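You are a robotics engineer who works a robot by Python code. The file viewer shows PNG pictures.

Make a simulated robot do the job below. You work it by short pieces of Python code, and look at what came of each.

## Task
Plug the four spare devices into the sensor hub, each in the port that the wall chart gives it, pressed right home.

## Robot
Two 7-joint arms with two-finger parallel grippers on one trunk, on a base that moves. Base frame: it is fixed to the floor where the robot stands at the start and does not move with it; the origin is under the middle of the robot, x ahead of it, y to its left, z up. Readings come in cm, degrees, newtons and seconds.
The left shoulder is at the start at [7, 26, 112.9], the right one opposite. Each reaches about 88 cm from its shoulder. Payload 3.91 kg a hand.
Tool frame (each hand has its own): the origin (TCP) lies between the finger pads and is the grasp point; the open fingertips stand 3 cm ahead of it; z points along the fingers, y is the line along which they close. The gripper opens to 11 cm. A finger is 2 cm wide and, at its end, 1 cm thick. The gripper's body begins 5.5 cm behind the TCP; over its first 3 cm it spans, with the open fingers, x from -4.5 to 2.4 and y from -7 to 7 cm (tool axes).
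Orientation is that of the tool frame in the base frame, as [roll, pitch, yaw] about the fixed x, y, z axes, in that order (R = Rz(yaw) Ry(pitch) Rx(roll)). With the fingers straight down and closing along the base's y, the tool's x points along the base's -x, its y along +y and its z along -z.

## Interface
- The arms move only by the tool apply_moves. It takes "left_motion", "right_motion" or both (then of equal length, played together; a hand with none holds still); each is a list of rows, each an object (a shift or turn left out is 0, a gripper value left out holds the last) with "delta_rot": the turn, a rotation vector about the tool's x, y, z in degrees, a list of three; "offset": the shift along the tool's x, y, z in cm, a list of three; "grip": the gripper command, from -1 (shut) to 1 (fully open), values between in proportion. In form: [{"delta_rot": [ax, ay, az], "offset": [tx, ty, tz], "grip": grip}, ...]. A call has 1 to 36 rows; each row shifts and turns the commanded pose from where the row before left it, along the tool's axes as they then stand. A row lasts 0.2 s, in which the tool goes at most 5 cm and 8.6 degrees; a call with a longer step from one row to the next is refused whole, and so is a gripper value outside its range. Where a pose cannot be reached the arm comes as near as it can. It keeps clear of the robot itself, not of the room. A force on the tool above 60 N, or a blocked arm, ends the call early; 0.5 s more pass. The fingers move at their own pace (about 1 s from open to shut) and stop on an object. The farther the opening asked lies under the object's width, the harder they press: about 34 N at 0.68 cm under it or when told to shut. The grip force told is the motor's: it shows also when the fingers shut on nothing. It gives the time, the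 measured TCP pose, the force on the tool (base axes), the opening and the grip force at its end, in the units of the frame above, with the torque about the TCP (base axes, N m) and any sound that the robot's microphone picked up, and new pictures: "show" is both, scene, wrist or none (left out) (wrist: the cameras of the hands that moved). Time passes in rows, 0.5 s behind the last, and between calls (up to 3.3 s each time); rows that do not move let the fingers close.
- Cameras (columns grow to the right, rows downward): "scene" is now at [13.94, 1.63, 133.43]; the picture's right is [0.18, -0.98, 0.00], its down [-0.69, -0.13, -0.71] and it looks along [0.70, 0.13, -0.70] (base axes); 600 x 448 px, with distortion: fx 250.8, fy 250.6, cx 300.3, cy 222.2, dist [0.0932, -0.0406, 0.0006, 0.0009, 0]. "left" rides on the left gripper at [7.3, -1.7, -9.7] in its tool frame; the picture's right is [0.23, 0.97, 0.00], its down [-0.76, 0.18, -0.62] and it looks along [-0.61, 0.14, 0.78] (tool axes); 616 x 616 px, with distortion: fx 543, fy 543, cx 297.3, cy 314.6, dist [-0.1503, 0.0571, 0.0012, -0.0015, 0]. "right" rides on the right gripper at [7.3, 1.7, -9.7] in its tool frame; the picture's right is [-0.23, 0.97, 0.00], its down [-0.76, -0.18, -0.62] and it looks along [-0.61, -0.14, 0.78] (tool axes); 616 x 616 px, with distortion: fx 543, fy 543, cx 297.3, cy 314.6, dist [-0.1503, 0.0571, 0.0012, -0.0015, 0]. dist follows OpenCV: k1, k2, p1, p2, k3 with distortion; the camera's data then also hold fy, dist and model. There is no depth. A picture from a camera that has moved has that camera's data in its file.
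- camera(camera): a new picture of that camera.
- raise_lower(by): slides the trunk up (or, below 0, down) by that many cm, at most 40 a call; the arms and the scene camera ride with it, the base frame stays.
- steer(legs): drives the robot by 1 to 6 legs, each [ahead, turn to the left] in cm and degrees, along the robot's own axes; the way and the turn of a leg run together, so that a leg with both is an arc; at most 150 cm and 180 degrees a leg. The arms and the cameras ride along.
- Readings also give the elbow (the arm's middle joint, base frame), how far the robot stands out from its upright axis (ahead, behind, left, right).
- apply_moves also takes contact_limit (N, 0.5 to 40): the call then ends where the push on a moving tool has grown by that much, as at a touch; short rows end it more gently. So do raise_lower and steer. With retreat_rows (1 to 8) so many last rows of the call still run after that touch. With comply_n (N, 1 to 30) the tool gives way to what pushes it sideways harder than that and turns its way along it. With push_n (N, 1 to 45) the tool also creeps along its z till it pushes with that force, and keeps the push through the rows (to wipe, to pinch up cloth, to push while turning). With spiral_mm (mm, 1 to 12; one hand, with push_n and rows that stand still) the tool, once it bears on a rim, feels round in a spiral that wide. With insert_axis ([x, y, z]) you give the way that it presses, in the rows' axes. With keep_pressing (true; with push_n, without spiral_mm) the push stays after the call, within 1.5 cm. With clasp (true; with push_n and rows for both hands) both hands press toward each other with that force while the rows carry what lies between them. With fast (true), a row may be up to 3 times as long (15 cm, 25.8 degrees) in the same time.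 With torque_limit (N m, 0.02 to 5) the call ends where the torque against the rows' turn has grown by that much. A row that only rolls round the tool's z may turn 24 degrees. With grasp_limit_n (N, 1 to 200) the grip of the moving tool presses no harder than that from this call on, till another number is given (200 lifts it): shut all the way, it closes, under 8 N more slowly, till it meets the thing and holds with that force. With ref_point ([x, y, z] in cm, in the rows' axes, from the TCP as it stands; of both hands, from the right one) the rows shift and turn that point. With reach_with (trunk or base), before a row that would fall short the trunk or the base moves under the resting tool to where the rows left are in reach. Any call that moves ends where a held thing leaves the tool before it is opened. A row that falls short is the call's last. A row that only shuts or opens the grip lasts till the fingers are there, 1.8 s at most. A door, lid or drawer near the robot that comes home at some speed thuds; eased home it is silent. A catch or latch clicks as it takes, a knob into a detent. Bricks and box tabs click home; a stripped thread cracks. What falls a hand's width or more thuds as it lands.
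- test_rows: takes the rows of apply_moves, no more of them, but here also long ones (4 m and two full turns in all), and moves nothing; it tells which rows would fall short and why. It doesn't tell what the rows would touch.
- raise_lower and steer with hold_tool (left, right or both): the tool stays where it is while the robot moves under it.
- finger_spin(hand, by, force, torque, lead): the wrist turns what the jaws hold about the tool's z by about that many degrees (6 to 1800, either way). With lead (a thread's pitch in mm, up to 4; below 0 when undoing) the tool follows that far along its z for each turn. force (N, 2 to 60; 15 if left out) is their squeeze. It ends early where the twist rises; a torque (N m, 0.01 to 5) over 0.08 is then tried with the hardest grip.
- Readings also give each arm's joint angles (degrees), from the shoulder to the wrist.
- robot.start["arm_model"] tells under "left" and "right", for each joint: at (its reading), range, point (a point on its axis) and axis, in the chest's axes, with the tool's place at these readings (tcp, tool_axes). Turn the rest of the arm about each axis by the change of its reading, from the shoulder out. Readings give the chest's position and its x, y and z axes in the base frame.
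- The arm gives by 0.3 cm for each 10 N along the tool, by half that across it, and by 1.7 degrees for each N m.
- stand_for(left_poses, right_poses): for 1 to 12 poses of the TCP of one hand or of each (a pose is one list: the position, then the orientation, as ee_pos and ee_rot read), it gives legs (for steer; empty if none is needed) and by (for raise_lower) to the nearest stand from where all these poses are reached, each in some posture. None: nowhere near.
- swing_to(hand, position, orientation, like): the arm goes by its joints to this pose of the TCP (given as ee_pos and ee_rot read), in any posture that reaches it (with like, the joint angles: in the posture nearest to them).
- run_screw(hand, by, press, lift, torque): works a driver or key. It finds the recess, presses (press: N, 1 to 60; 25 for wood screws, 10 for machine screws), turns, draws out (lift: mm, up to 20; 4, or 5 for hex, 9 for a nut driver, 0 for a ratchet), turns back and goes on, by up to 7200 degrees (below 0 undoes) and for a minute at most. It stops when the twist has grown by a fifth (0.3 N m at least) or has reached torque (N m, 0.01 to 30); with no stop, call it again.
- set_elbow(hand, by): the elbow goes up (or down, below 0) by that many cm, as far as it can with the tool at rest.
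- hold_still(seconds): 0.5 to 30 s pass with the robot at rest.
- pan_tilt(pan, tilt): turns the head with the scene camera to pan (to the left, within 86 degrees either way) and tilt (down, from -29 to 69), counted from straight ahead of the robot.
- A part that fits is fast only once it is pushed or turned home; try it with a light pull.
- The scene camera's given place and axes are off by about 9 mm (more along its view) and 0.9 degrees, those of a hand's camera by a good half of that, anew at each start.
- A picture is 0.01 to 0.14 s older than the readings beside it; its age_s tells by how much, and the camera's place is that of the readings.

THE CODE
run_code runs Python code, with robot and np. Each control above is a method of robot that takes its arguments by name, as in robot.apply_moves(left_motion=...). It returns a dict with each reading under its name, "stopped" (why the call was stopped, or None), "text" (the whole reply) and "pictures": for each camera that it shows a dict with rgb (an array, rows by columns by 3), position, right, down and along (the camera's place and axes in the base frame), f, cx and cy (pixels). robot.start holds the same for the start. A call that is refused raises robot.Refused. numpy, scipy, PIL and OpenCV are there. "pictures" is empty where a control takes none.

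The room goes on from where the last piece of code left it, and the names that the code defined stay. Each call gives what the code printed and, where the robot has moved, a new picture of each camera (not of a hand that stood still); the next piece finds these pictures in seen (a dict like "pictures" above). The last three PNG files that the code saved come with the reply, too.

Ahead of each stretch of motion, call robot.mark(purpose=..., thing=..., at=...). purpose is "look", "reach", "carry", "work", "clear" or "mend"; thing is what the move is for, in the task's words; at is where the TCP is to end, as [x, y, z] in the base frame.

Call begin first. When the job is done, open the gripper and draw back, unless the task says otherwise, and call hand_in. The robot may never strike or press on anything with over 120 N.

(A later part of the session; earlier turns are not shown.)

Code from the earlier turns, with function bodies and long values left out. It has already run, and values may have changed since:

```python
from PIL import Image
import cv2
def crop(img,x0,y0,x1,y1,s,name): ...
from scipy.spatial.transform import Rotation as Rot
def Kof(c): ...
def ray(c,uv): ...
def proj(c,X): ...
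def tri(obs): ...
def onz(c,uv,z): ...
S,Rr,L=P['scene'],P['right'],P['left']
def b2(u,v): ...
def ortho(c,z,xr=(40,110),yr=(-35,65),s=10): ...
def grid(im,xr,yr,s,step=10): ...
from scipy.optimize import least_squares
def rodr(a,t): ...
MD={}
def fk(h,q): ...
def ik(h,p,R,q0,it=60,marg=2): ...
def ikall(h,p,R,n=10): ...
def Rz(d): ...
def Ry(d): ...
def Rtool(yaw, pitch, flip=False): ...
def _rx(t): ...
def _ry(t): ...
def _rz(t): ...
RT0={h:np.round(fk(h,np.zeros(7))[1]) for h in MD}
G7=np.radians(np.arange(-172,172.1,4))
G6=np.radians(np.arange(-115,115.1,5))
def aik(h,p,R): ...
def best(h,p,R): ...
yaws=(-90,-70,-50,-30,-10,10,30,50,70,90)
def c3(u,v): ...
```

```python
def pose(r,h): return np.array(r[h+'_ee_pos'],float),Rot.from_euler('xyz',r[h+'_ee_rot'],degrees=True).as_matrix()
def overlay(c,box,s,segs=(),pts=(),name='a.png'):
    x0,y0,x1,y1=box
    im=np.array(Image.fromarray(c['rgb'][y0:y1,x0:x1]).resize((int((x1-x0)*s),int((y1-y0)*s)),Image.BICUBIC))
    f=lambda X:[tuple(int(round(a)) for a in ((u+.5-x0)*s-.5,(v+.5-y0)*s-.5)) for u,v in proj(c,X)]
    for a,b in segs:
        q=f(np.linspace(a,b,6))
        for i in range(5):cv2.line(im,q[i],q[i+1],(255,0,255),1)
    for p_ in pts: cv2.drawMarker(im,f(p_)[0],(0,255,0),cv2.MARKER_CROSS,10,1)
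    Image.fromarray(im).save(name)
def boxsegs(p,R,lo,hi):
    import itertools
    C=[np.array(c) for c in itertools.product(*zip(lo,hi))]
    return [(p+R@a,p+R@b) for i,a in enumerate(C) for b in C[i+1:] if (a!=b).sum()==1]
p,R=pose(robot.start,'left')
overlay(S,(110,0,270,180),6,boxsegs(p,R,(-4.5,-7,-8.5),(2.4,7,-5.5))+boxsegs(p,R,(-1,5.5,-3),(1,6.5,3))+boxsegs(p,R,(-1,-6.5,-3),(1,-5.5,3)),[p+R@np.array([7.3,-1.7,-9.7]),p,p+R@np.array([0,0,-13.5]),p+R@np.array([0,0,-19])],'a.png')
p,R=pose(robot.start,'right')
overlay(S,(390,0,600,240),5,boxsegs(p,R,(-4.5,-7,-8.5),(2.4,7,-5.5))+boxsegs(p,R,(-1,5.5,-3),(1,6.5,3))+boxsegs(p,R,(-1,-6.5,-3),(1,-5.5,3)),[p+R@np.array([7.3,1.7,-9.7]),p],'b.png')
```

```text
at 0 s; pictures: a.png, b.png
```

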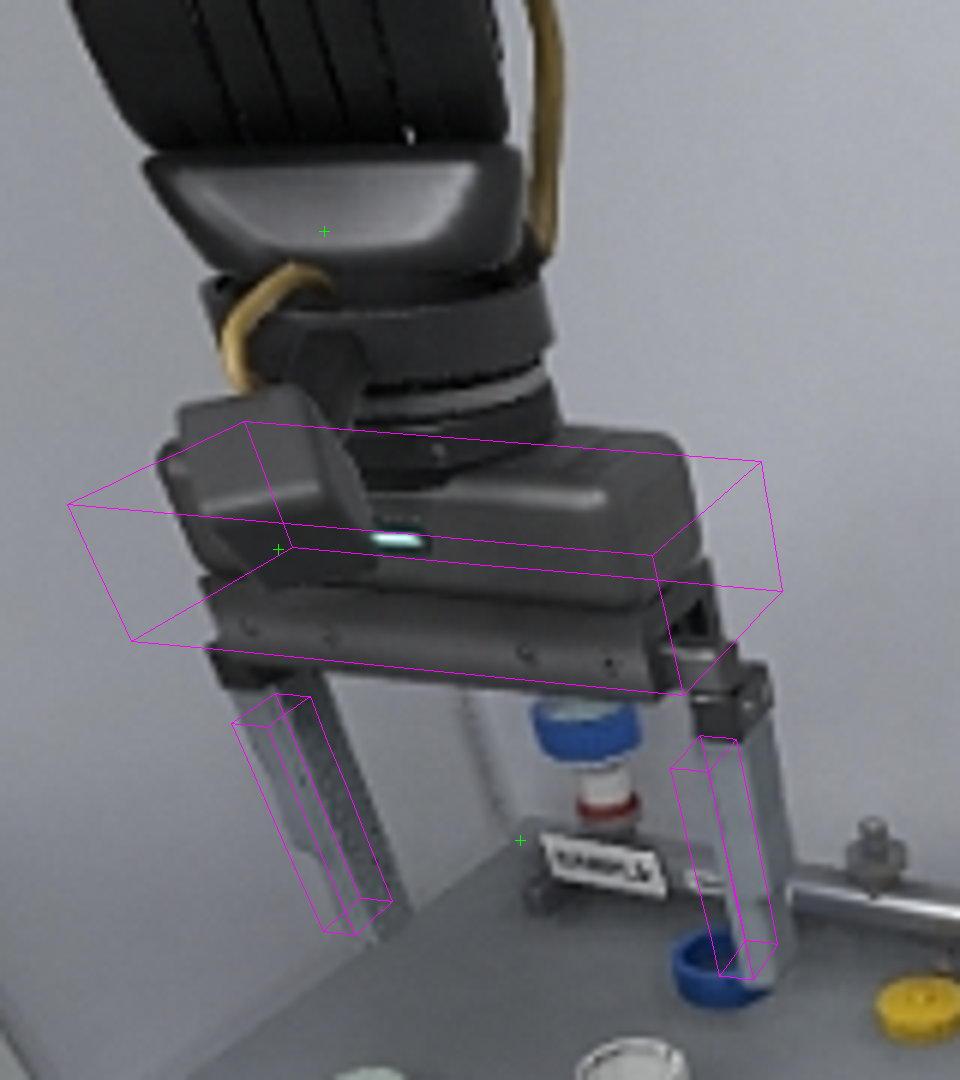

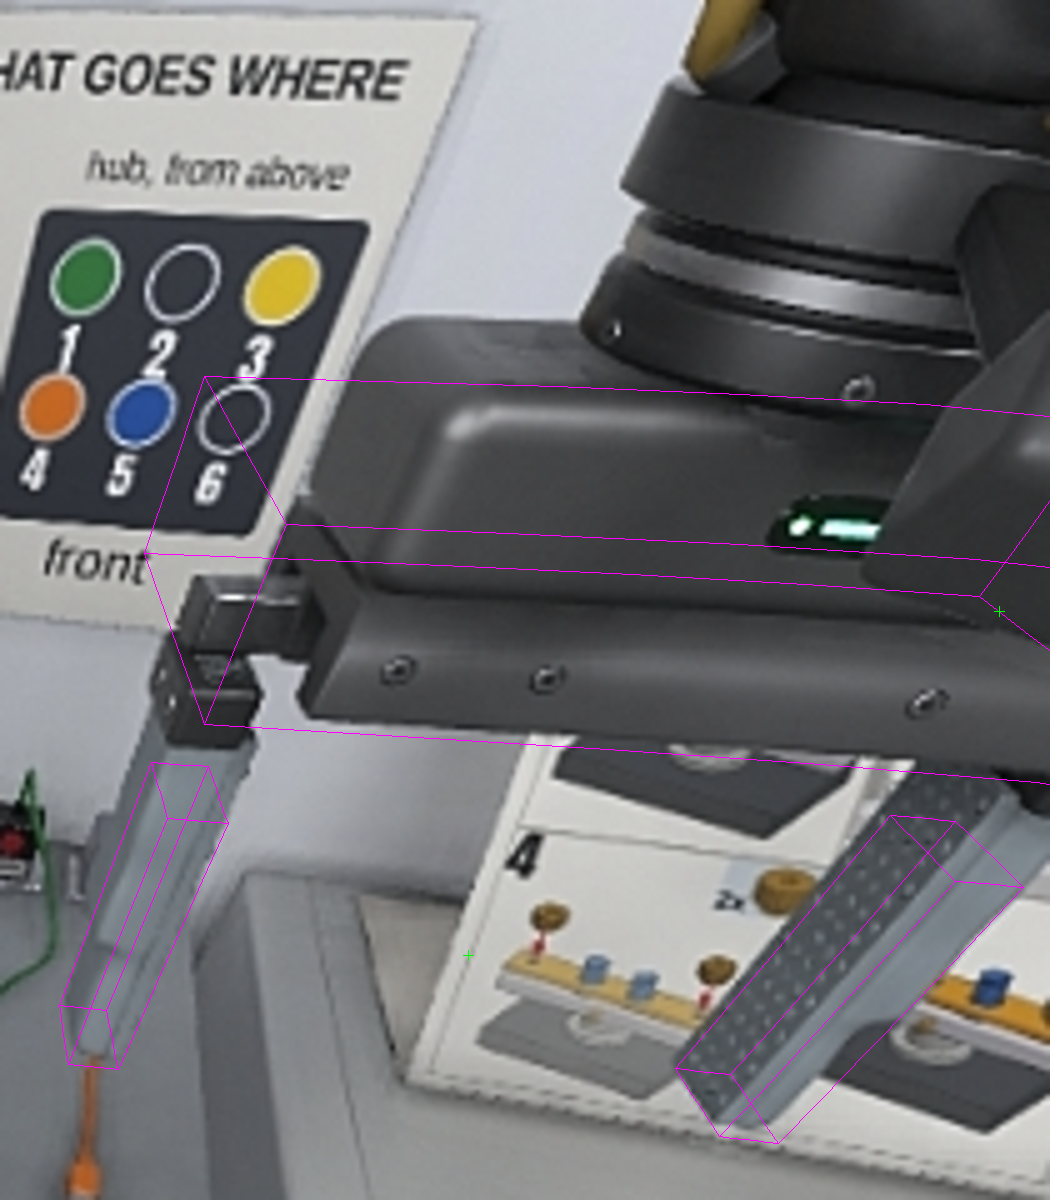

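```python
def tochest(p,R,base,cz):
    Rb=Rz(base[2]);return Rb.T@(np.array(p)-np.array([base[0],base[1],cz])),Rb.T@R
def sc(h,pl,R,base,cz):
    return best(h,*tochest(np.array(pl)-2.3*R[:,2],R,base,cz))
cands=[('right',[65.5,-9,85.8],Rtool(-4,22,1)),('right',[85.5,0,90.7],Rtool(55,22-90,1)),
('right',[62,-16,85.8],Rtool(-10,22,1)),('right',[81.5,0,90.7],Rtool(68,22-90,1)),
('right',[62.8,4.8,85.8],Rtool(-9,12,1)),('right',[81,-3.7,90.7],Rtool(55,12-90,1)),
('left',[62.8,4.8,85.8],Rtool(-9,15,1)),('left',[81,-3.7,90.7],Rtool(-85,15-90,1)),
('left',[70.5,19,85.8],Rtool(-3,22,1)),('left',[85,-8,90.7],Rtool(10,22-90,1)),
('right',[70.5,19,85.8],Rtool(-3,22,1)),('right',[85,-8,90.7],Rtool(45,22-90,1))]
print('Rg P1 Ro P4 Rb P5 | Lb P5 Ly P3 | Ry P3')
for base in ((20,3,0),(24,6,-7),(24,6,0),(24,6,10),(24,6,20),(28,8,0),(28,8,12)):
    for cz in (113,122,130,138):
        print(base,cz,''.join('%4d'%sc(h,pl,R,base,cz) for h,pl,R in cands))
```

```text
Rg P1 Ro P4 Rb P5 | Lb P5 Ly P3 | Ry P3
(20, 3, 0) 113   21  46  16  45  20  37  21  46  17  12  -1  38
(20, 3, 0) 122   21  53  18  53  19  45  19  42  18  11  -1  46
(20, 3, 0) 130   20  51  22  52  17  51  18  37  18   7  -1  55
(20, 3, 0) 138   22  45  23  47  16  49  17  26  17  -1  -1  53
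(24, 6, -7) 113   22  44  22  43  17  35  25  47  21   6  -1  36
(24, 6, -7) 122   22  51  23  51  15  44  23  52  20  14  -1  44
(24, 6, -7) 130   19  49  23  48  15  48  22  48  22  12  -1  52
(24, 6, -7) 138   20  43  22  45  14  48  22  41  21   6  -1  52
(24, 6, 0) 113   17  37  17  36  24  28  17  45  19   8  -1  30
(24, 6, 0) 122   20  44  22  44  21  38  15  42  20   7  -1  39
(24, 6, 0) 130   21  52  22  49  21  48  16  38  21   3  -1  48
(24, 6, 0) 138   21  50  23  48  21  48  14  30  19  -1  -1  52
(24, 6, 10) 113   22  27  -1  27  23  20   7  31  17  -1  13  21
(24, 6, 10) 122   16  36  20  35  22  31   6  28  15  -1  11  31
(24, 6, 10) 130   24  45  23  45  23  43   4  22  13  -1   7  40
(24, 6, 10) 138   25  51  26  48  27  48   2  -1   7  -1   3  52
(24, 6, 20) 113    0  19  -1  19  -1  13  -1  16   0  -1  24  13
(24, 6, 20) 122    8  28  -1  28  19  25  -1  12  -1  -1  27  23
(24, 6, 20) 130   24  38  17  38  27  38  -1   2  -1  -1  24  34
(24, 6, 20) 138   24  52  26  48  25  44  -1  -1  -1  -1  20  49
(28, 8, 0) 113   18  28  -1  27  23  21  15  45  23   5   4  22
(28, 8, 0) 122   15  36  10  37  22  32  15  43  22   4   1  31
(28, 8, 0) 130   21  46  22  46  23  43  14  39  22   1  -1  41
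(28, 8, 0) 138   20  48  22  44  23  44  13  33  20  -1  -1  48
(28, 8, 12) 113   -1  17  -1  17  -1  -1   3  29  17  -1  21  -1
(28, 8, 12) 122   19  26  -1  26  17  24   2  26  15  -1  19  22
(28, 8, 12) 130   23  37   7  36  19  36   1  22  13  -1  17  33
(28, 8, 12) 138   26  48  24  44  22  44   2  13   9  -1  14  47
at 0 s; pictures: none, as the robot has not moved
```

```python
for z in (10,20,30):
    print(z,[ (onz(S,c3(u,v),z)[:2].round(1), np.hypot(*onz(S,c3(u,v),z)[:2]).round(1)) for u,v in ((640,1118),(690,1088),(750,1079),(810,1090),(855,1118))])
for base in ((23.2,7.2,18),(23.5,6,20),(22,6.5,18),(22,6.5,22)):
    for cz in (128,133,138,142):
        print(base,cz,''.join('%4d'%sc(h,pl,R,base,cz) for h,pl,R in cands if h=='right'))
```

```text
10 [(array([21.2, 19.2]), np.float64(28.7)), (array([25.6, 13. ]), np.float64(28.7)), (array([28.1,  4.5]), np.float64(28.5)), (array([28.5, -4.4]), np.float64(28.9)), (array([ 26.8, -11.1]), np.float64(29.0))]
20 [(array([20.6, 17.8]), np.float64(27.3)), (array([24.7, 12.1]), np.float64(27.4)), (array([27. ,  4.2]), np.float64(27.3)), (array([27.4, -3.9]), np.float64(27.6)), (array([ 25.7, -10. ]), np.float64(27.6))]
30 [(array([20.1, 16.4]), np.float64(25.9)), (array([23.7, 11.1]), np.float64(26.2)), (array([25.8,  4. ]), np.float64(26.1)), (array([26.2, -3.4]), np.float64(26.4)), (array([24.7, -9. ]), np.float64(26.3))]
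(23.2, 7.2, 18) 128   13  38  13  38  22  36  23  34
(23.2, 7.2, 18) 133   25  46  26  45  23  45  21  42
(23.2, 7.2, 18) 138   27  52  23  48  26  47  18  51
(23.2, 7.2, 18) 142   28  52  26  48  28  48  13  52
(23.5, 6, 20) 128   21  36  15  36  26  35  23  32
(23.5, 6, 20) 133   24  44  13  44  24  43  23  40
(23.5, 6, 20) 138   22  52  26  48  27  44  19  49
(23.5, 6, 20) 142   26  52  30  48  26  46  15  52
(22, 6.5, 18) 128   24  40  20  40  20  38  22  36
(22, 6.5, 18) 133   23  48  26  47  26  47  19  44
(22, 6.5, 18) 138   27  53  28  48  25  48  15  52
(22, 6.5, 18) 142   27  52  28  48  29  48  12  52
(22, 6.5, 22) 128   12  37  15  37  25  36  25  33
(22, 6.5, 22) 133   25  45  26  45  21  45  25  42
(22, 6.5, 22) 138   27  52  24  48  25  46  23  51
(22, 6.5, 22) 142   30  52  27  49  28  47  18  52
at 0 s; pictures: none, as the robot has not moved
```

```python
robot.mark(purpose='reach',thing='plug of the dish sensor',at=[61,8,118])
r=robot.steer(legs=[[12.5,26],[11,-6]])
print(r['text'])
```

```text
time: 2.9
left_ee_pos: [61.18, 48.06, 112.96]
left_ee_rot: [-179.9, 0.0, -160.5]
left_force: [0.5, -0.5, 0.7]
left_torque: [0.0, 0.01, -0.01]
left_width: 11.01
left_finger_force: 0.2
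left_joint angles: [138.4, 28.3, -117.9, 97.5, -83.7, 40.8, 150.9]
left_elbow: [37.61, 56.46, 137.72]
right_ee_pos: [61.07, 7.86, 117.87]
right_ee_rot: [180.0, -0.1, -160.7]
right_force: [0.5, -0.4, 0.1]
right_torque: [-0.04, 0.03, 0.01]
right_width: 11.0
right_finger_force: 0.0
right_joint angles: [140.6, 20.5, -90.1, 115.6, -83.7, 50.3, -171.9]
right_elbow: [62.71, -17.06, 141.24]
trunk travel left (down, up): [-63.9, 30.1]
robot x, y, heading: [22.16, 7.12, 19.4]
stands out: [55.8, 28.4, 49.4, 42.0]
chest position: [22.4, 6.93, 112.94]
chest axes: [[0.9429, 0.333, -0.0018], [-0.333, 0.9429, 0.0003], [0.0018, 0.0003, 1.0]]
head pan, tilt: [10.3, 44.7]
at 3 s; pictures: scene, right, left
```

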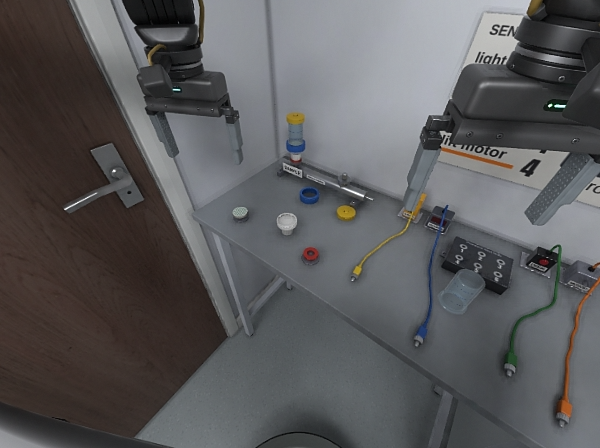

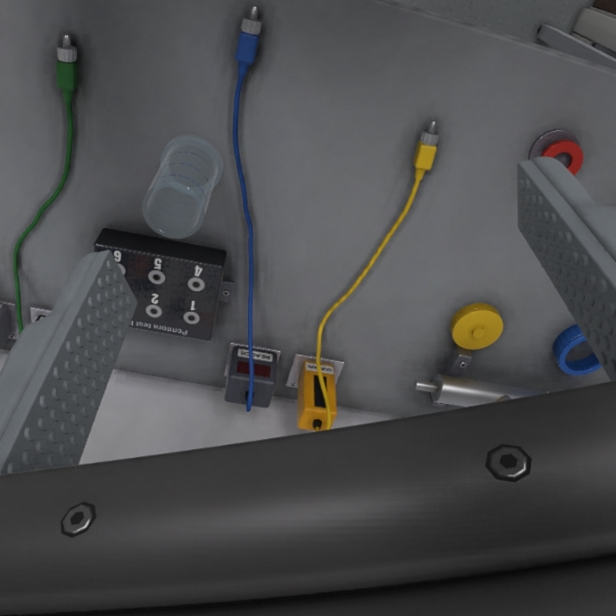

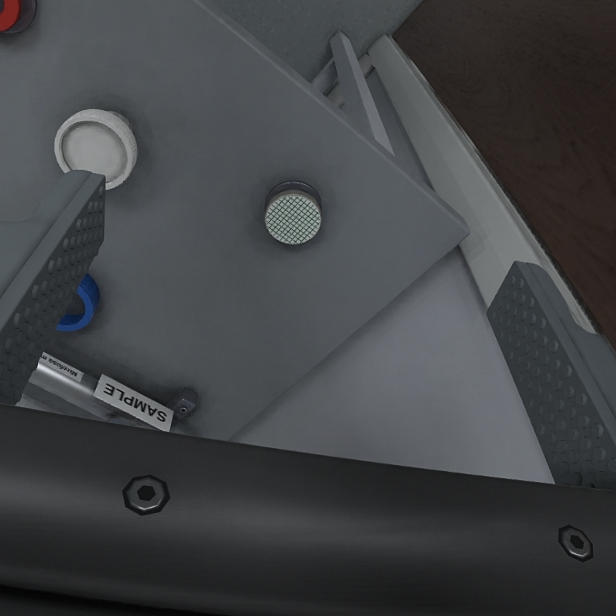

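```python
r1=r;V1={k:dict(v) for k,v in seen.items()}
R1,S1,L1=V1['right'],V1['scene'],V1['left']
print({k:v for k,v in R1.items() if k!='rgb'})
crop(R1['rgb'],80,120,260,360,5,'a.png')
crop(S1['rgb'],390,180,600,440,5,'b.png')
def multi(items,name,s=8,hw=35):
    ims=[]
    for c,(u,v) in items:
        u=int(u);v=int(v);pad=np.pad(c['rgb'],((100,100),(100,100),(0,0)))
        im=np.array(Image.fromarray(pad[v-hw+100:v+hw+100,u-hw+100:u+hw+100]).resize((2*hw*s,2*hw*s),Image.BICUBIC))
        for k in range((u-hw)//10*10+10,u+hw,10):
            x=int((k-(u-hw)+.5)*s);cv2.line(im,(x,0),(x,8),(255,255,0),1);cv2.putText(im,str(k),(x-12,20),0,.4,(255,255,0))
        for k in range((v-hw)//10*10+10,v+hw,10):
            y=int((k-(v-hw)+.5)*s);cv2.line(im,(0,y),(8,y),(255,255,0),1);cv2.putText(im,str(k),(10,y+4),0,.4,(255,255,0))
        ims.append(im)
    n=3 if len(ims)>4 or len(ims)==3 else min(2,len(ims))
    while len(ims)%n:ims.append(ims[0]*0)
    Image.fromarray(np.vstack([np.hstack(ims[i:i+n]) for i in range(0,len(ims),n)])).save(name)
multi([(R1,(67,66)),(R1,(250,38)),(R1,(428,148)),(Rr,(391,320)),(Rr,(527,270)),(Rr,(315,303))],'c.png',s=6,hw=40)
```

```text
{'position': array([ 53.72,   7.18, 127.72]), 'right': array([-0.11,  0.99, -0.  ]), 'down': array([0.78, 0.09, 0.62]), 'along': array([ 0.62,  0.07, -0.78]), 'f': 543.0, 'cx': 297.3, 'cy': 314.6, 'fy': 543.0, 'dist': array([-0.15,  0.06,  0.  , -0.  ,  0.  ]), 'model': 'radial', 'age_s': 0.11}
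at 3 s; pictures: a.png, b.png, c.png
```

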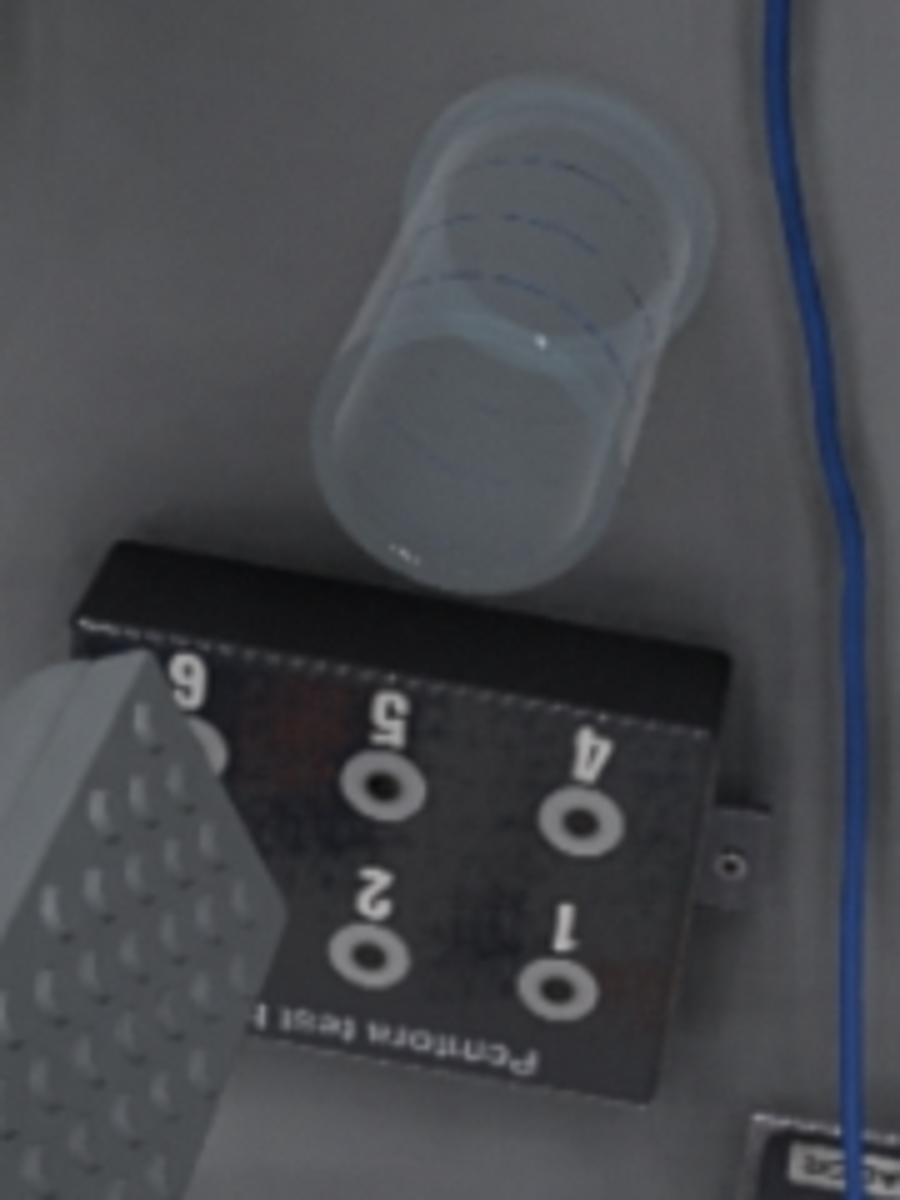

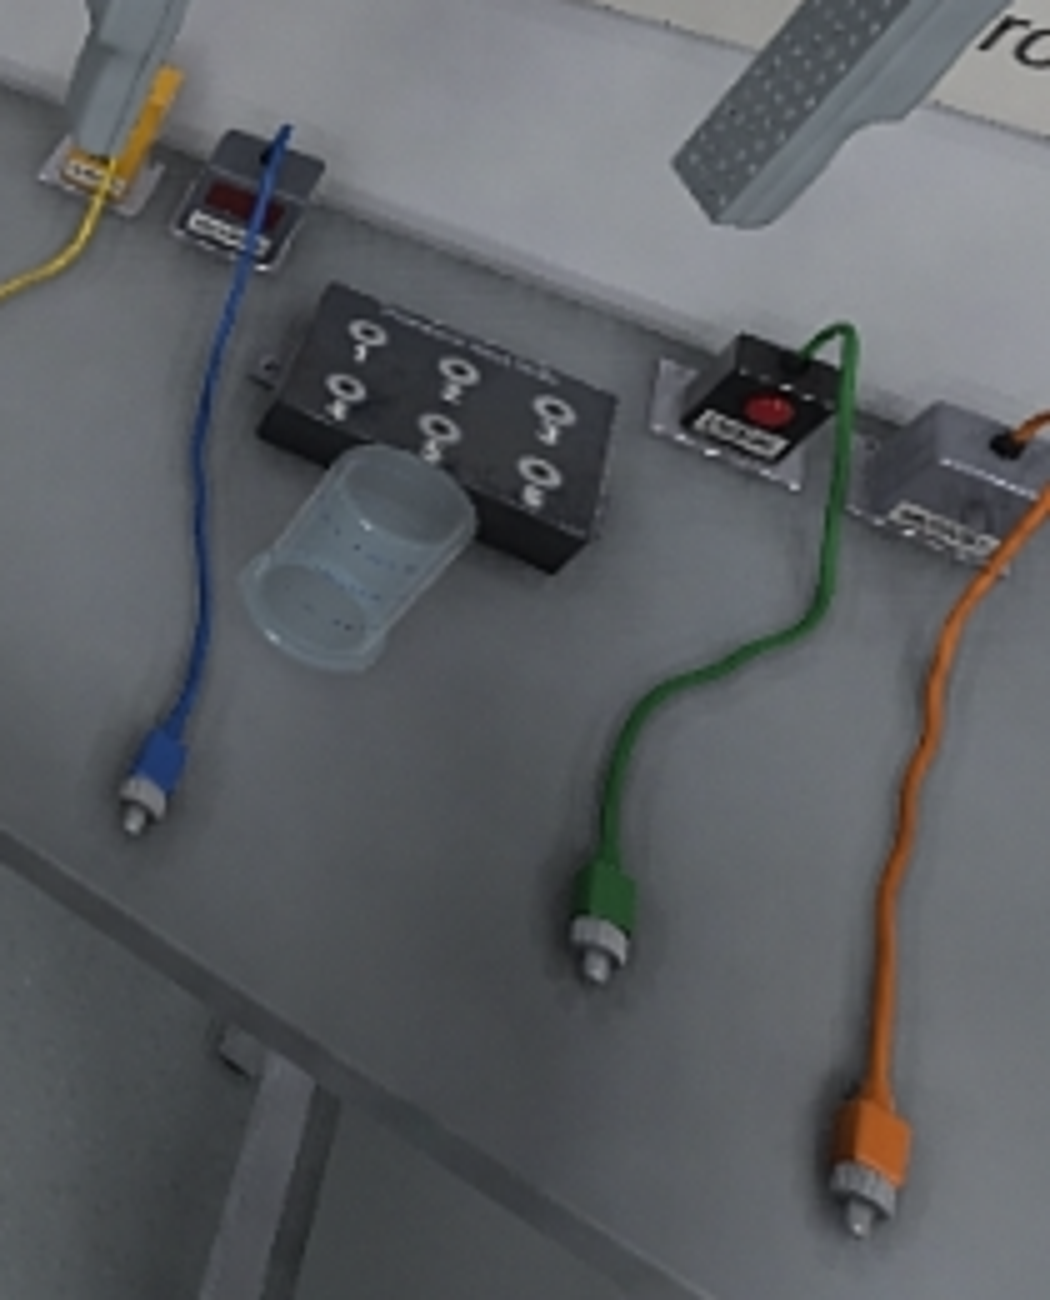

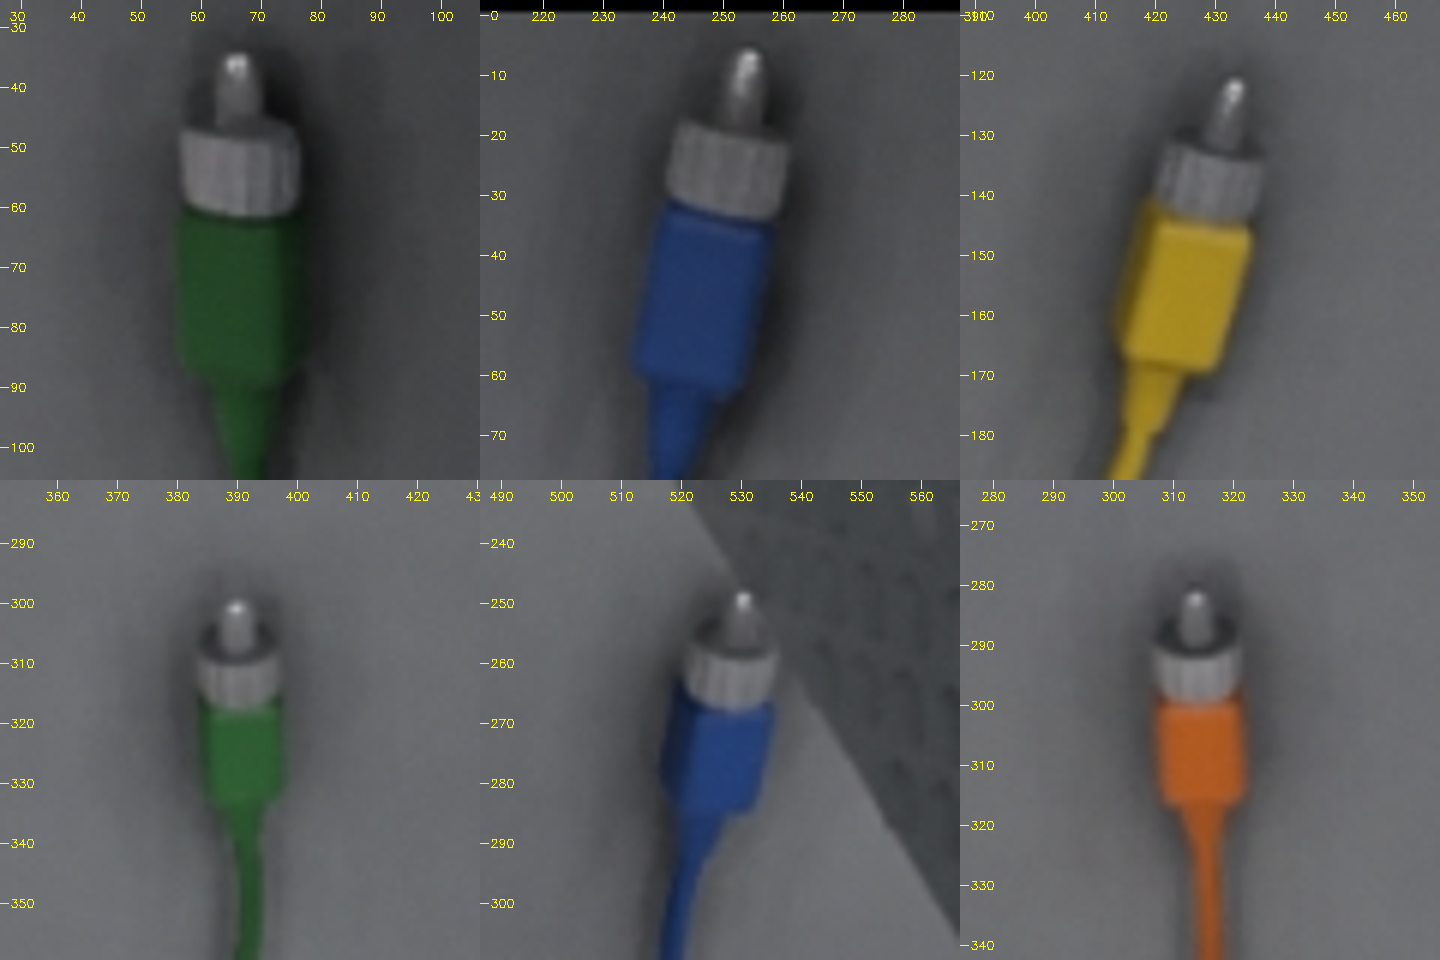

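```python
def cp(x0,y0,s): return lambda u,v:(x0+(u+.5)/s-.5,y0+(v+.5)/s-.5)
CAMS={'S0':(S,'scene'),'S1':(S1,'scene'),'R0':(Rr,'right'),'R1':(R1,'right'),'L0':(L,'left'),'L1':(L1,'left')}
OBS=[]
def ob(cam,sig=0.6,**k):
    for n,uv in k.items():OBS.append((cam,n,np.array(uv,float),sig))
ob('R1',gt=(66.1,38),bt=(254,9),yt=(432.7,123.5))
ob('R0',gt=(389.9,302),bt=(530.2,250.4),ot=(313.8,283.7))
ob('L0',yt=(167.4,243.7))
f=cp(390,180,5);ob('S1',bt=f(134,822),gt=f(596,968),ot=f(859,1220),P1=f(367,333),P2=f(458,371),P3=f(554,410),P4=f(345,388),P5=f(440,428),P6=f(538,472),hR=f(553,573),hL=f(258,435),scr=f(270,372))
ob('S1',1.2,gf=f(312,607),gtop=f(404,502))
ob('S0',yt=b2(101,525),bt=b2(382,660),gt=b2(701,652),ot=b2(874,742))
f=cp(320,155,14);ob('S0',P1=f(366,217),P2=f(523,243),P3=f(678,268),P4=f(340,313),P5=f(496,335),P6=f(657,367),hR=f(718,545),hL=f(212,455))
ob('S0',1.2,gf=f(330,690),gtop=f(385,368))
f=cp(80,120,5);ob('R1',.4,P5=f(383,786),P4=f(581,822),P2=f(369,956),P1=f(558,989),scr=f(729,866));ob('R1',1,hR=f(120,540),hL=f(731,654),gf=f(560,222),gtop=f(468,447))
f=cp(280,230,4);ob('R0',1,hR=f(543,702));ob('R0',2,gf=f(820,503))
ob('L0',1,red=(300,290),white=(395,368),ycap=(245.5,429));ob('R1',1,red=(563.5,158.5),ycap=(479,332));ob('S1',1,red=(311,253),white=(286.5,220));ob('S0',1,red=(241,198),white=(215,179));ob('L1',1.5,white=(94.5,150))
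def corr(c,m,e=np.zeros(6)):
    B=np.stack([c['right'],c['down'],c['along']],1);d=dict(c)
    B2=rodv(e[3:])@B@rodv(m[3:])
    d['position']=c['position']+B@m[:3]+e[:3];d['right'],d['down'],d['along']=B2.T
    return d
def rodv(v): return cv2.Rodrigues(np.radians(np.array(v,float)))[0]
PRI={'scene':np.array([.5,.5,.9,.6,.6,.6]),'right':np.array([.3,.3,.5,.35,.35,.35]),'left':np.array([.3,.3,.5,.35,.35,.35])}
EXTRA=[]
def BA(verbose=True):
    global MNT,PT,CE
    names=sorted({o[1] for o in OBS});cams=list(CAMS);types=list(PRI)
    X0=[]
    for n in names:
        oo=[(CAMS[c][0],uv) for c,m,uv,s in OBS if m==n]
        X0.append(tri(oo)[0] if len(oo)>1 else onz(*oo[0],86))
    x0=np.r_[np.zeros(18+6*len(cams)),np.ravel(X0)]
    def un(x): return dict(zip(types,x[:18].reshape(3,6))),dict(zip(cams,x[18:18+6*len(cams)].reshape(-1,6))),dict(zip(names,x[18+6*len(cams):].reshape(-1,3)))
    byc={c:[o for o in OBS if o[0]==c] for c in cams}
    def fun(x,rep=False):
        M,E,Pn=un(x);rs=[M[t]/PRI[t] for t in types]
        for c in cams:
            rs.append(E[c]/(np.array([.15,.15,.1,.12,.12,.15]) if c[1:]=='0' else np.array([.06,.06,.06,.08,.08,.08])))
            if not byc[c]:continue
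            uv=proj(corr(CAMS[c][0],M[CAMS[c][1]],E[c]),[Pn[o[1]] for o in byc[c]])
            for o,q in zip(byc[c],uv):
                rs.append((q-o[2])/o[3])
                if rep and np.abs(rs[-1]).max()>2:print('  res',c,o[1],q-o[2])
        for g in EXTRA: rs.append(np.ravel(g(M,Pn)))
        return np.concatenate(rs)
    s=least_squares(fun,x0,loss='soft_l1',f_scale=2,max_nfev=30)
    MNT,CE,PT=un(s.x);sd=un(np.sqrt(np.diag(np.linalg.pinv(s.jac.T@s.jac))))
    if verbose:
        fun(s.x,True);print('cost',s.cost)
        for t in types:print(t,MNT[t],sd[0][t])
        for n in names:print(n,PT[n],sd[2][n])
EXTRA.append(lambda M,P:[(P[a][2]-P['gt'][2])/.05 for a in ('bt','yt','ot')]+[(P['P%d'%i][2]-P['P1'][2])/.02 for i in range(2,7)]+[(P[a][2]-P['hR'][2])/.1 for a in ('hL','gf')]+list((P['gf']-P['gtop'])[:2]/.1))
EXTRA.append(lambda M,P:np.r_[P['P1']+P['P3']-2*P['P2'],P['P4']+P['P6']-2*P['P5'],P['P1']-P['P4']-P['P3']+P['P6']]/.02)
BA()
```

```text
cost 10.4832616977913
scene [-0.7   0.12 -0.5   0.52 -0.22  0.01] [0.33 0.34 0.36 0.28 0.28 0.26]
right [-0.04  0.26  0.23  0.03 -0.17  0.17] [0.26 0.26 0.36 0.26 0.25 0.23]
left [-0.02 -0.11  0.08  0.05 -0.   -0.04] [0.25 0.25 0.36 0.29 0.3  0.27]
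P1 [86.91  0.45 87.67] [0.56 0.35 0.54]
P2 [86.48 -3.12 87.67] [0.57 0.37 0.54]
P3 [86.04 -6.69 87.67] [0.58 0.39 0.54]
P4 [82.97  0.92 87.67] [0.52 0.34 0.54]
P5 [82.53 -2.64 87.67] [0.53 0.36 0.54]
P6 [82.1  -6.21 87.67] [0.54 0.38 0.54]
bt [60.04  4.7  85.75] [0.35 0.28 0.44]
gf [72.62  0.21 85.1 ] [0.43 0.32 0.51]
gt [63.05 -8.98 85.74] [0.39 0.35 0.44]
gtop [72.61  0.2  93.17] [0.44 0.32 0.5 ]
hL [80.77  3.3  85.06] [0.49 0.33 0.51]
hR [79.39 -7.9  85.07] [0.5  0.38 0.5 ]
ot [ 59.18 -15.76  85.74] [0.4  0.37 0.44]
red [67.73 30.19 87.16] [0.39 0.28 0.51]
scr [86.63  3.25 83.67] [0.85 0.35 1.03]
white [72.59 39.78 89.14] [0.43 0.26 0.49]
ycap [86.73 28.99 86.49] [0.59 0.34 0.58]
yt [66.81 19.19 85.74] [0.36 0.27 0.44]
at 3 s; pictures: none, as the robot has not moved
```

```python
base=(22.4,6.93,19.45)
def show(h,p,R,cz,n=7):
    Q,mg=aik(h,*tochest(p,R,base,cz))
    o=np.argsort(Q[:,2]) if len(Q) else []
    for i in np.array(o)[np.unique(np.linspace(0,len(o)-1,min(n,len(o))).astype(int))] if len(Q) else []:
        el=Rz(base[2])@fk(h,Q[i])[2][3]+[base[0],base[1],cz]
        print('   ',Q[i].round(0),int(mg[i]),'elbow',el.round(0))
p,R=pose(r1,'right')
for cz in (113,123,134):
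    print('now',cz);show('right',p,R,cz)
for nm,pl,R in (('green',[66.2,-9.2,85.8],Rtool(-4,24,1)),('green up',[68,-9.2,98],Rtool(-4,10,1)),('P1',[86.9,.45,89.9],Rtool(60,24-90,1)),('blue',[63.2,4.2,85.8],Rtool(-9,12,1)),('yellow',[70,19,85.8],Rtool(-3,24,1))):
    print(nm);show('right',np.array(pl)-2.6*R[:,2],R,134)
```

```text
now 113
    [ 164.   14. -126.  118.  -42.   56. -164.] 6 elbow [ 52. -18. 148.]
    [ 157.   18. -116.  118.  -55.   55. -167.] 5 elbow [ 55. -18. 147.]
    [ 153.   19. -109.  117.  -62.   54. -168.] 4 elbow [ 57. -18. 145.]
now 123
    [ 158.   10. -134.  129.  -29.   38. -156.] 12 elbow [ 54. -14. 157.]
now 134
green
    [  90.   35. -143.  103.  -39.   14.   -4.] 3 elbow [ 75. -24. 132.]
    [  82.   42. -125.  102.  -55.   10.   -9.] 22 elbow [ 73. -27. 128.]
    [  70.   45. -104.  100.  -70.    5.  -14.] 14 elbow [ 71. -30. 124.]
    [ 60.  46. -87.  98. -81.   0. -17.] 2 elbow [ 69. -31. 120.]
    [ 75. -22. 114.  99.  77.   2.  36.] 1 elbow [ 67.   7. 124.]
    [ 84. -17. 129. 101.  63.   7.  32.] 5 elbow [ 69.   5. 128.]
    [ 89. -12. 141. 102.  51.  11.  28.] 5 elbow [ 71.   3. 131.]
green up
    [ 109.   41. -139.  125.  -50.    3.    8.] 7 elbow [ 73. -28. 142.]
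    [  85.   51. -100.  124.  -79.    0.    6.] 4 elbow [ 71. -32. 131.]
P1
    [  72.   46. -144.   88.   44.   -5.  -99.] 3 elbow [ 70. -31. 123.]
    [  33.   55.  -72.   91.    2.    3. -124.] 48 elbow [ 61. -38. 114.]
    [   9.   32.   -7.   88.  -44.   -5. -152.] 20 elbow [ 52. -31. 103.]
    [  11.   13.   23.   83.  -70.  -20. -168.] 4 elbow [ 50. -21.  99.]
    [  47.  -21.   80.   87.   50. -107.   24.] 2 elbow [ 59.   4. 109.]
    [  60.  -21.  118.   90.  -29. -105.   72.] 2 elbow [ 63.   5. 114.]
    [  65.  -10.  142.   80.  -81. -114.  104.] 1 elbow [ 67.  -0. 116.]
blue
    [  90.   17. -138.  110.  -38.   -4.   24.] 8 elbow [ 75. -12. 132.]
    [  87.   20. -132.  109.  -44.   -5.   22.] 14 elbow [ 75. -13. 130.]
    [  82.   23. -124.  109.  -52.   -7.   20.] 22 elbow [ 75. -15. 128.]
    [  74.   27. -110.  108.  -64.  -10.   16.] 19 elbow [ 74. -18. 123.]
    [  73.   27. -108.  107.  -66.  -11.   16.] 17 elbow [ 74. -18. 123.]
    [ 63.  29. -92. 106. -79. -15.  13.] 5 elbow [ 72. -20. 118.]
yellow
    [  88.   -5. -146.   67.  -29.   40.   18.] 1 elbow [ 71.   2. 130.]
    [  86.   -4. -140.   65.  -37.   38.   12.] 7 elbow [ 71.   1. 129.]
    [  83.   -2. -131.   62.  -48.   35.    4.] 15 elbow [ 72.   1. 127.]
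    [  79.   -1. -121.   58.  -60.   30.   -4.] 22 elbow [ 71.  -0. 125.]
    [  75.   -0. -111.   54.  -69.   23.  -12.] 14 elbow [ 71.  -0. 123.]
    [  71.   -0. -100.   48.  -78.   15.  -19.] 5 elbow [ 70.  -0. 121.]
    [ 68.  -1. -91.  44. -84.   7. -24.] 0 elbow [ 70.  -0. 120.]
at 3 s; pictures: none, as the robot has not moved
```

```python
from scipy.spatial.transform import Slerp
from scipy.interpolate import CubicSpline,PchipInterpolator
def rows_from(poses,p0,R0_,grips=None):
    rows=[];p,R=p0,R0_
    for i,(pn,Rn) in enumerate(poses):
        d={'offset':(R.T@(pn-p)).tolist(),'delta_rot':Rot.from_matrix(R.T@Rn).as_rotvec(degrees=True).tolist()}
        if grips is not None and grips[i] is not None:d['grip']=float(grips[i])
        rows.append(d);p,R=pn,Rn
    return rows
# state vector: point x,y,z (tool point (0,0,E)), yaw, pitch  (camera-on-top convention)
def s2pose(s,E=0.):
    R=Rtool(s[3],s[4],1);return np.array(s[:3])-E*R[:,2],R
def spath(ways,E=0.,vmax=4.,wmax=7.5,ease=True,n=None):
    W=np.array(ways,float);d=np.diff(W,axis=0)
    L_=np.maximum(np.linalg.norm(d[:,:3],axis=1)/vmax,np.linalg.norm(d[:,3:],axis=1)/wmax)
    t=np.r_[0,np.cumsum(L_)];f=PchipInterpolator(t,W,axis=0)
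    tt=np.linspace(0,t[-1],400);ps=[s2pose(s,E) for s in f(tt)]
    c=[max(np.linalg.norm(b[0]-a[0])/vmax,np.degrees(np.linalg.norm(cv2.Rodrigues(a[1].T@b[1])[0]))/wmax) for a,b in zip(ps,ps[1:])]
    c=np.r_[0,np.cumsum(c)];N=n or int(np.ceil(c[-1]+(1.6 if ease else 0)))
    w=np.ones(N)
    if ease and N>=4:w[0]=w[-1]=.45;w[1]=w[-2]=.8
    u=np.cumsum(w)/w.sum()*c[-1]
    return [s2pose(s,E) for s in f(np.interp(u,c,tt))]
def g_of(w): return w/11*2-1
p,R=pose(r1,'right')
print(R.round(2),Rtool(199.3,0,1).round(2))
for cz in (113,123,133):
    dz=0 if cz==113 else cz-113
    ps=spath([[p[0],p[1],p[2]+dz,199.3,0],[71,-9.4,100,-4,20]],wmax=8.2)
    print(cz,len(ps),[best('right',*tochest(a,b,base,cz)) for a,b in ps])
ps=spath([[*p,199.3,0],[71,-9.4,100,-4,20]],wmax=8.2)
print(robot.test_rows(right_motion=rows_from(ps,p,R))['text'])
for cz in (113,118,123,128,133): print(cz,best('right',*tochest(*ps[-1],base,cz)))
```

```text
[[-0.94 -0.33 -0.  ]
 [-0.33  0.94 -0.  ]
 [ 0.    0.   -1.  ]] [[-0.94 -0.33  0.  ]
 [-0.33  0.94  0.  ]
 [ 0.    0.   -1.  ]]
113 27 [8, 11, 17, 9, 7, 11, 16, 6, 16, 9, -1, 5, 12, -1, 16, -1, 18, -1, 10, 5, 7, 14, 8, 10, 6, 6, 12]
123 27 [8, 13, 16, 18, 18, 14, 15, -1, -1, -1, -1, -1, -1, -1, -1, 13, -1, -1, 16, -1, 3, 14, 12, 13, 17, 13, 13]
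133 27 [8, 16, 16, 13, 3, -1, -1, -1, -1, -1, -1, -1, -1, -1, -1, -1, 13, 4, 7, 14, 18, 15, 13, 15, 17, 12, 18]
every row is in reach
113 12
118 12
123 13
128 12
133 18
at 3 s; pictures: scene
```

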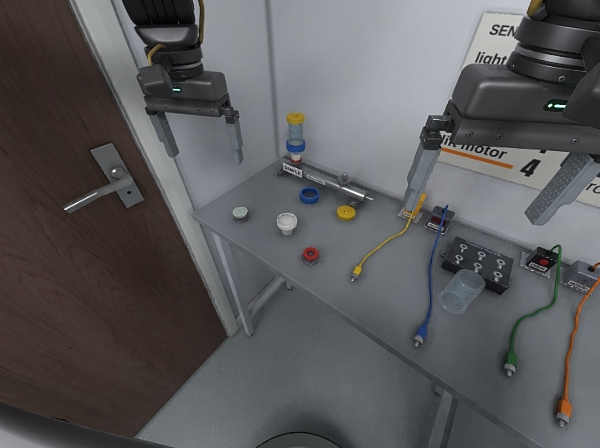

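```python
robot.mark(purpose='reach',thing='plug of the dish sensor (green)',at=[71,-9.4,100])
gr=list(np.linspace(1,g_of(3.6),len(ps)))
r=robot.apply_moves(right_motion=rows_from(ps,p,R,gr))
CMD=ps[-1]
def st(r,h='right'):
    p,R=pose(r,h);print('t',r['time'],'stopped',r['stopped'],'pos',p,'dp',p-CMD[0],'dr',Rot.from_matrix(R@CMD[1].T).as_rotvec(degrees=True),'F',r[h+'_force'],'T',r[h+'_torque'],'w',r[h+'_width'],r[h+'_finger_force'],'\n q',r[h+'_joint angles'],'elbow',r[h+'_elbow'],'chest',r['chest position'])
st(r)
if r['stopped'] is None:
    r=robot.raise_lower(by=133-r['chest position'][2],hold_tool='right');st(r);print(r['text'])
```

```text
t 8.8 stopped None pos [ 70.89  -9.33 100.03] dp [-0.11  0.07  0.03] dr [0.01 0.1  0.1 ] F [-0.2, -1.1, -0.7] T [0.0, 0.01, -0.01] w 3.62 0.0 
 q [131.4, 44.7, -126.9, 116.8, -72.5, 42.7, -0.6] elbow [66.83, -31.0, 130.48] chest [22.33, 6.89, 112.89]
t 12.3 stopped None pos [ 70.82  -9.39 100.05] dp [-0.18  0.01  0.05] dr [0.01 0.1  0.2 ] F [0.7, 1.0, -0.7] T [0.01, -0.02, 0.03] w 3.62 0.0 
 q [105.0, 43.2, -132.5, 111.9, -57.3, 18.9, -2.7] elbow [72.48, -28.68, 138.53] chest [22.3, 6.92, 133.06]
time: 12.3
left_ee_pos: [60.85, 48.1, 133.12]
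left_ee_rot: [-179.9, 0.0, -160.5]
left_force: [-0.4, -1.3, 0.4]
left_torque: [0.0, 0.04, 0.0]
left_width: 11.01
left_finger_force: 0.0
left_joint angles: [138.3, 28.4, -117.9, 97.6, -83.7, 40.7, 150.9]
left_elbow: [37.57, 56.56, 157.87]
right_ee_pos: [70.82, -9.39, 100.05]
right_ee_rot: [180.0, 20.1, -3.8]
right_force: [0.7, 1.0, -0.7]
right_torque: [0.01, -0.02, 0.03]
right_width: 3.62
right_finger_force: 0.0
right_joint angles: [105.0, 43.2, -132.5, 111.9, -57.3, 18.9, -2.7]
right_elbow: [72.48, -28.68, 138.53]
trunk travel left (down, up): [-84.0, 10.0]
robot x, y, heading: [22.14, 7.12, 19.5]
stands out: [55.6, 28.4, 49.5, 58.5]
chest position: [22.3, 6.92, 133.06]
chest axes: [[0.9428, 0.3334, -0.0001], [-0.3334, 0.9428, 0.0001], [0.0001, 0.0, 1.0]]
head pan, tilt: [10.3, 44.7]
at 12 s; pictures: scene, right, left
```

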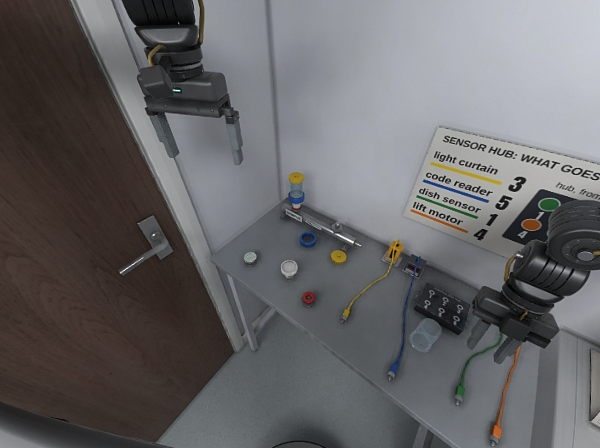

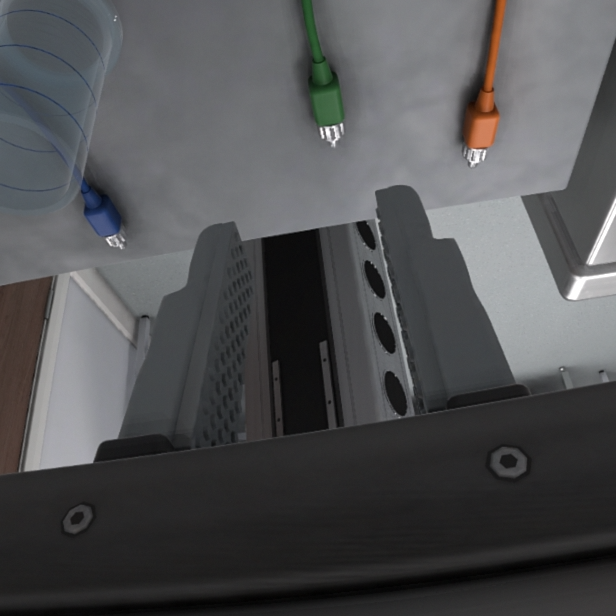

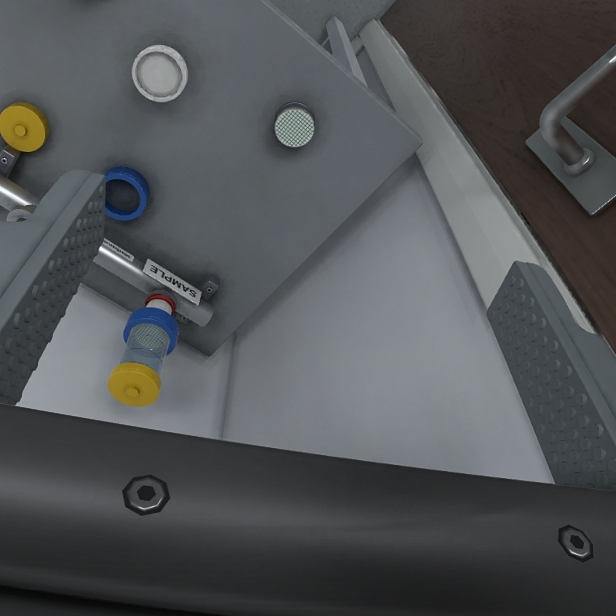

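```python
r2=r;R2,S2=seen['right'],seen['scene']
CAMS['R2']=(R2,'right');CAMS['S2']=(S2,'scene')
multi([(R2,(326,108)),(R2,(480,130)),(R2,(104,218)),(R2,(222,252)),(R2,(400,215)),(R2,(540,185))],'a.png',s=5,hw=50)
multi([(R1,(105,285)),(R1,(545,190)),(S2,(445,310)),(S2,(478,410))],'b.png',s=7,hw=45)
c=corr(R2,MNT['right']);print(proj(c,[PT['gt'],PT['ot'],PT['bt']]))
for c_,r_ in ((Rr,robot.start),(R1,r1),(R2,r2)):
    p,R=pose(r_,'right');print(R.T@(c_['position']-p),(R.T@np.stack([c_['right'],c_['down'],c_['along']],1)).T.round(4).tolist())
```

```text
[[313.38 137.29]
 [455.16 158.64]
 [102.77 242.41]]
[ 7.21  1.91 -9.83] [[-0.2288, 0.9735, 0.0014], [-0.7629, -0.1785, -0.6214], [-0.6047, -0.1433, 0.7835]]
[ 7.18  1.79 -9.84] [[-0.2261, 0.9741, 0.0], [-0.7629, -0.1771, -0.6217], [-0.6056, -0.1406, 0.7831]]
[ 7.34  1.56 -9.77] [[-0.2277, 0.9737, -0.0038], [-0.7615, -0.1805, -0.6225], [-0.6069, -0.1389, 0.7826]]
at 12 s; pictures: a.png, b.png
```

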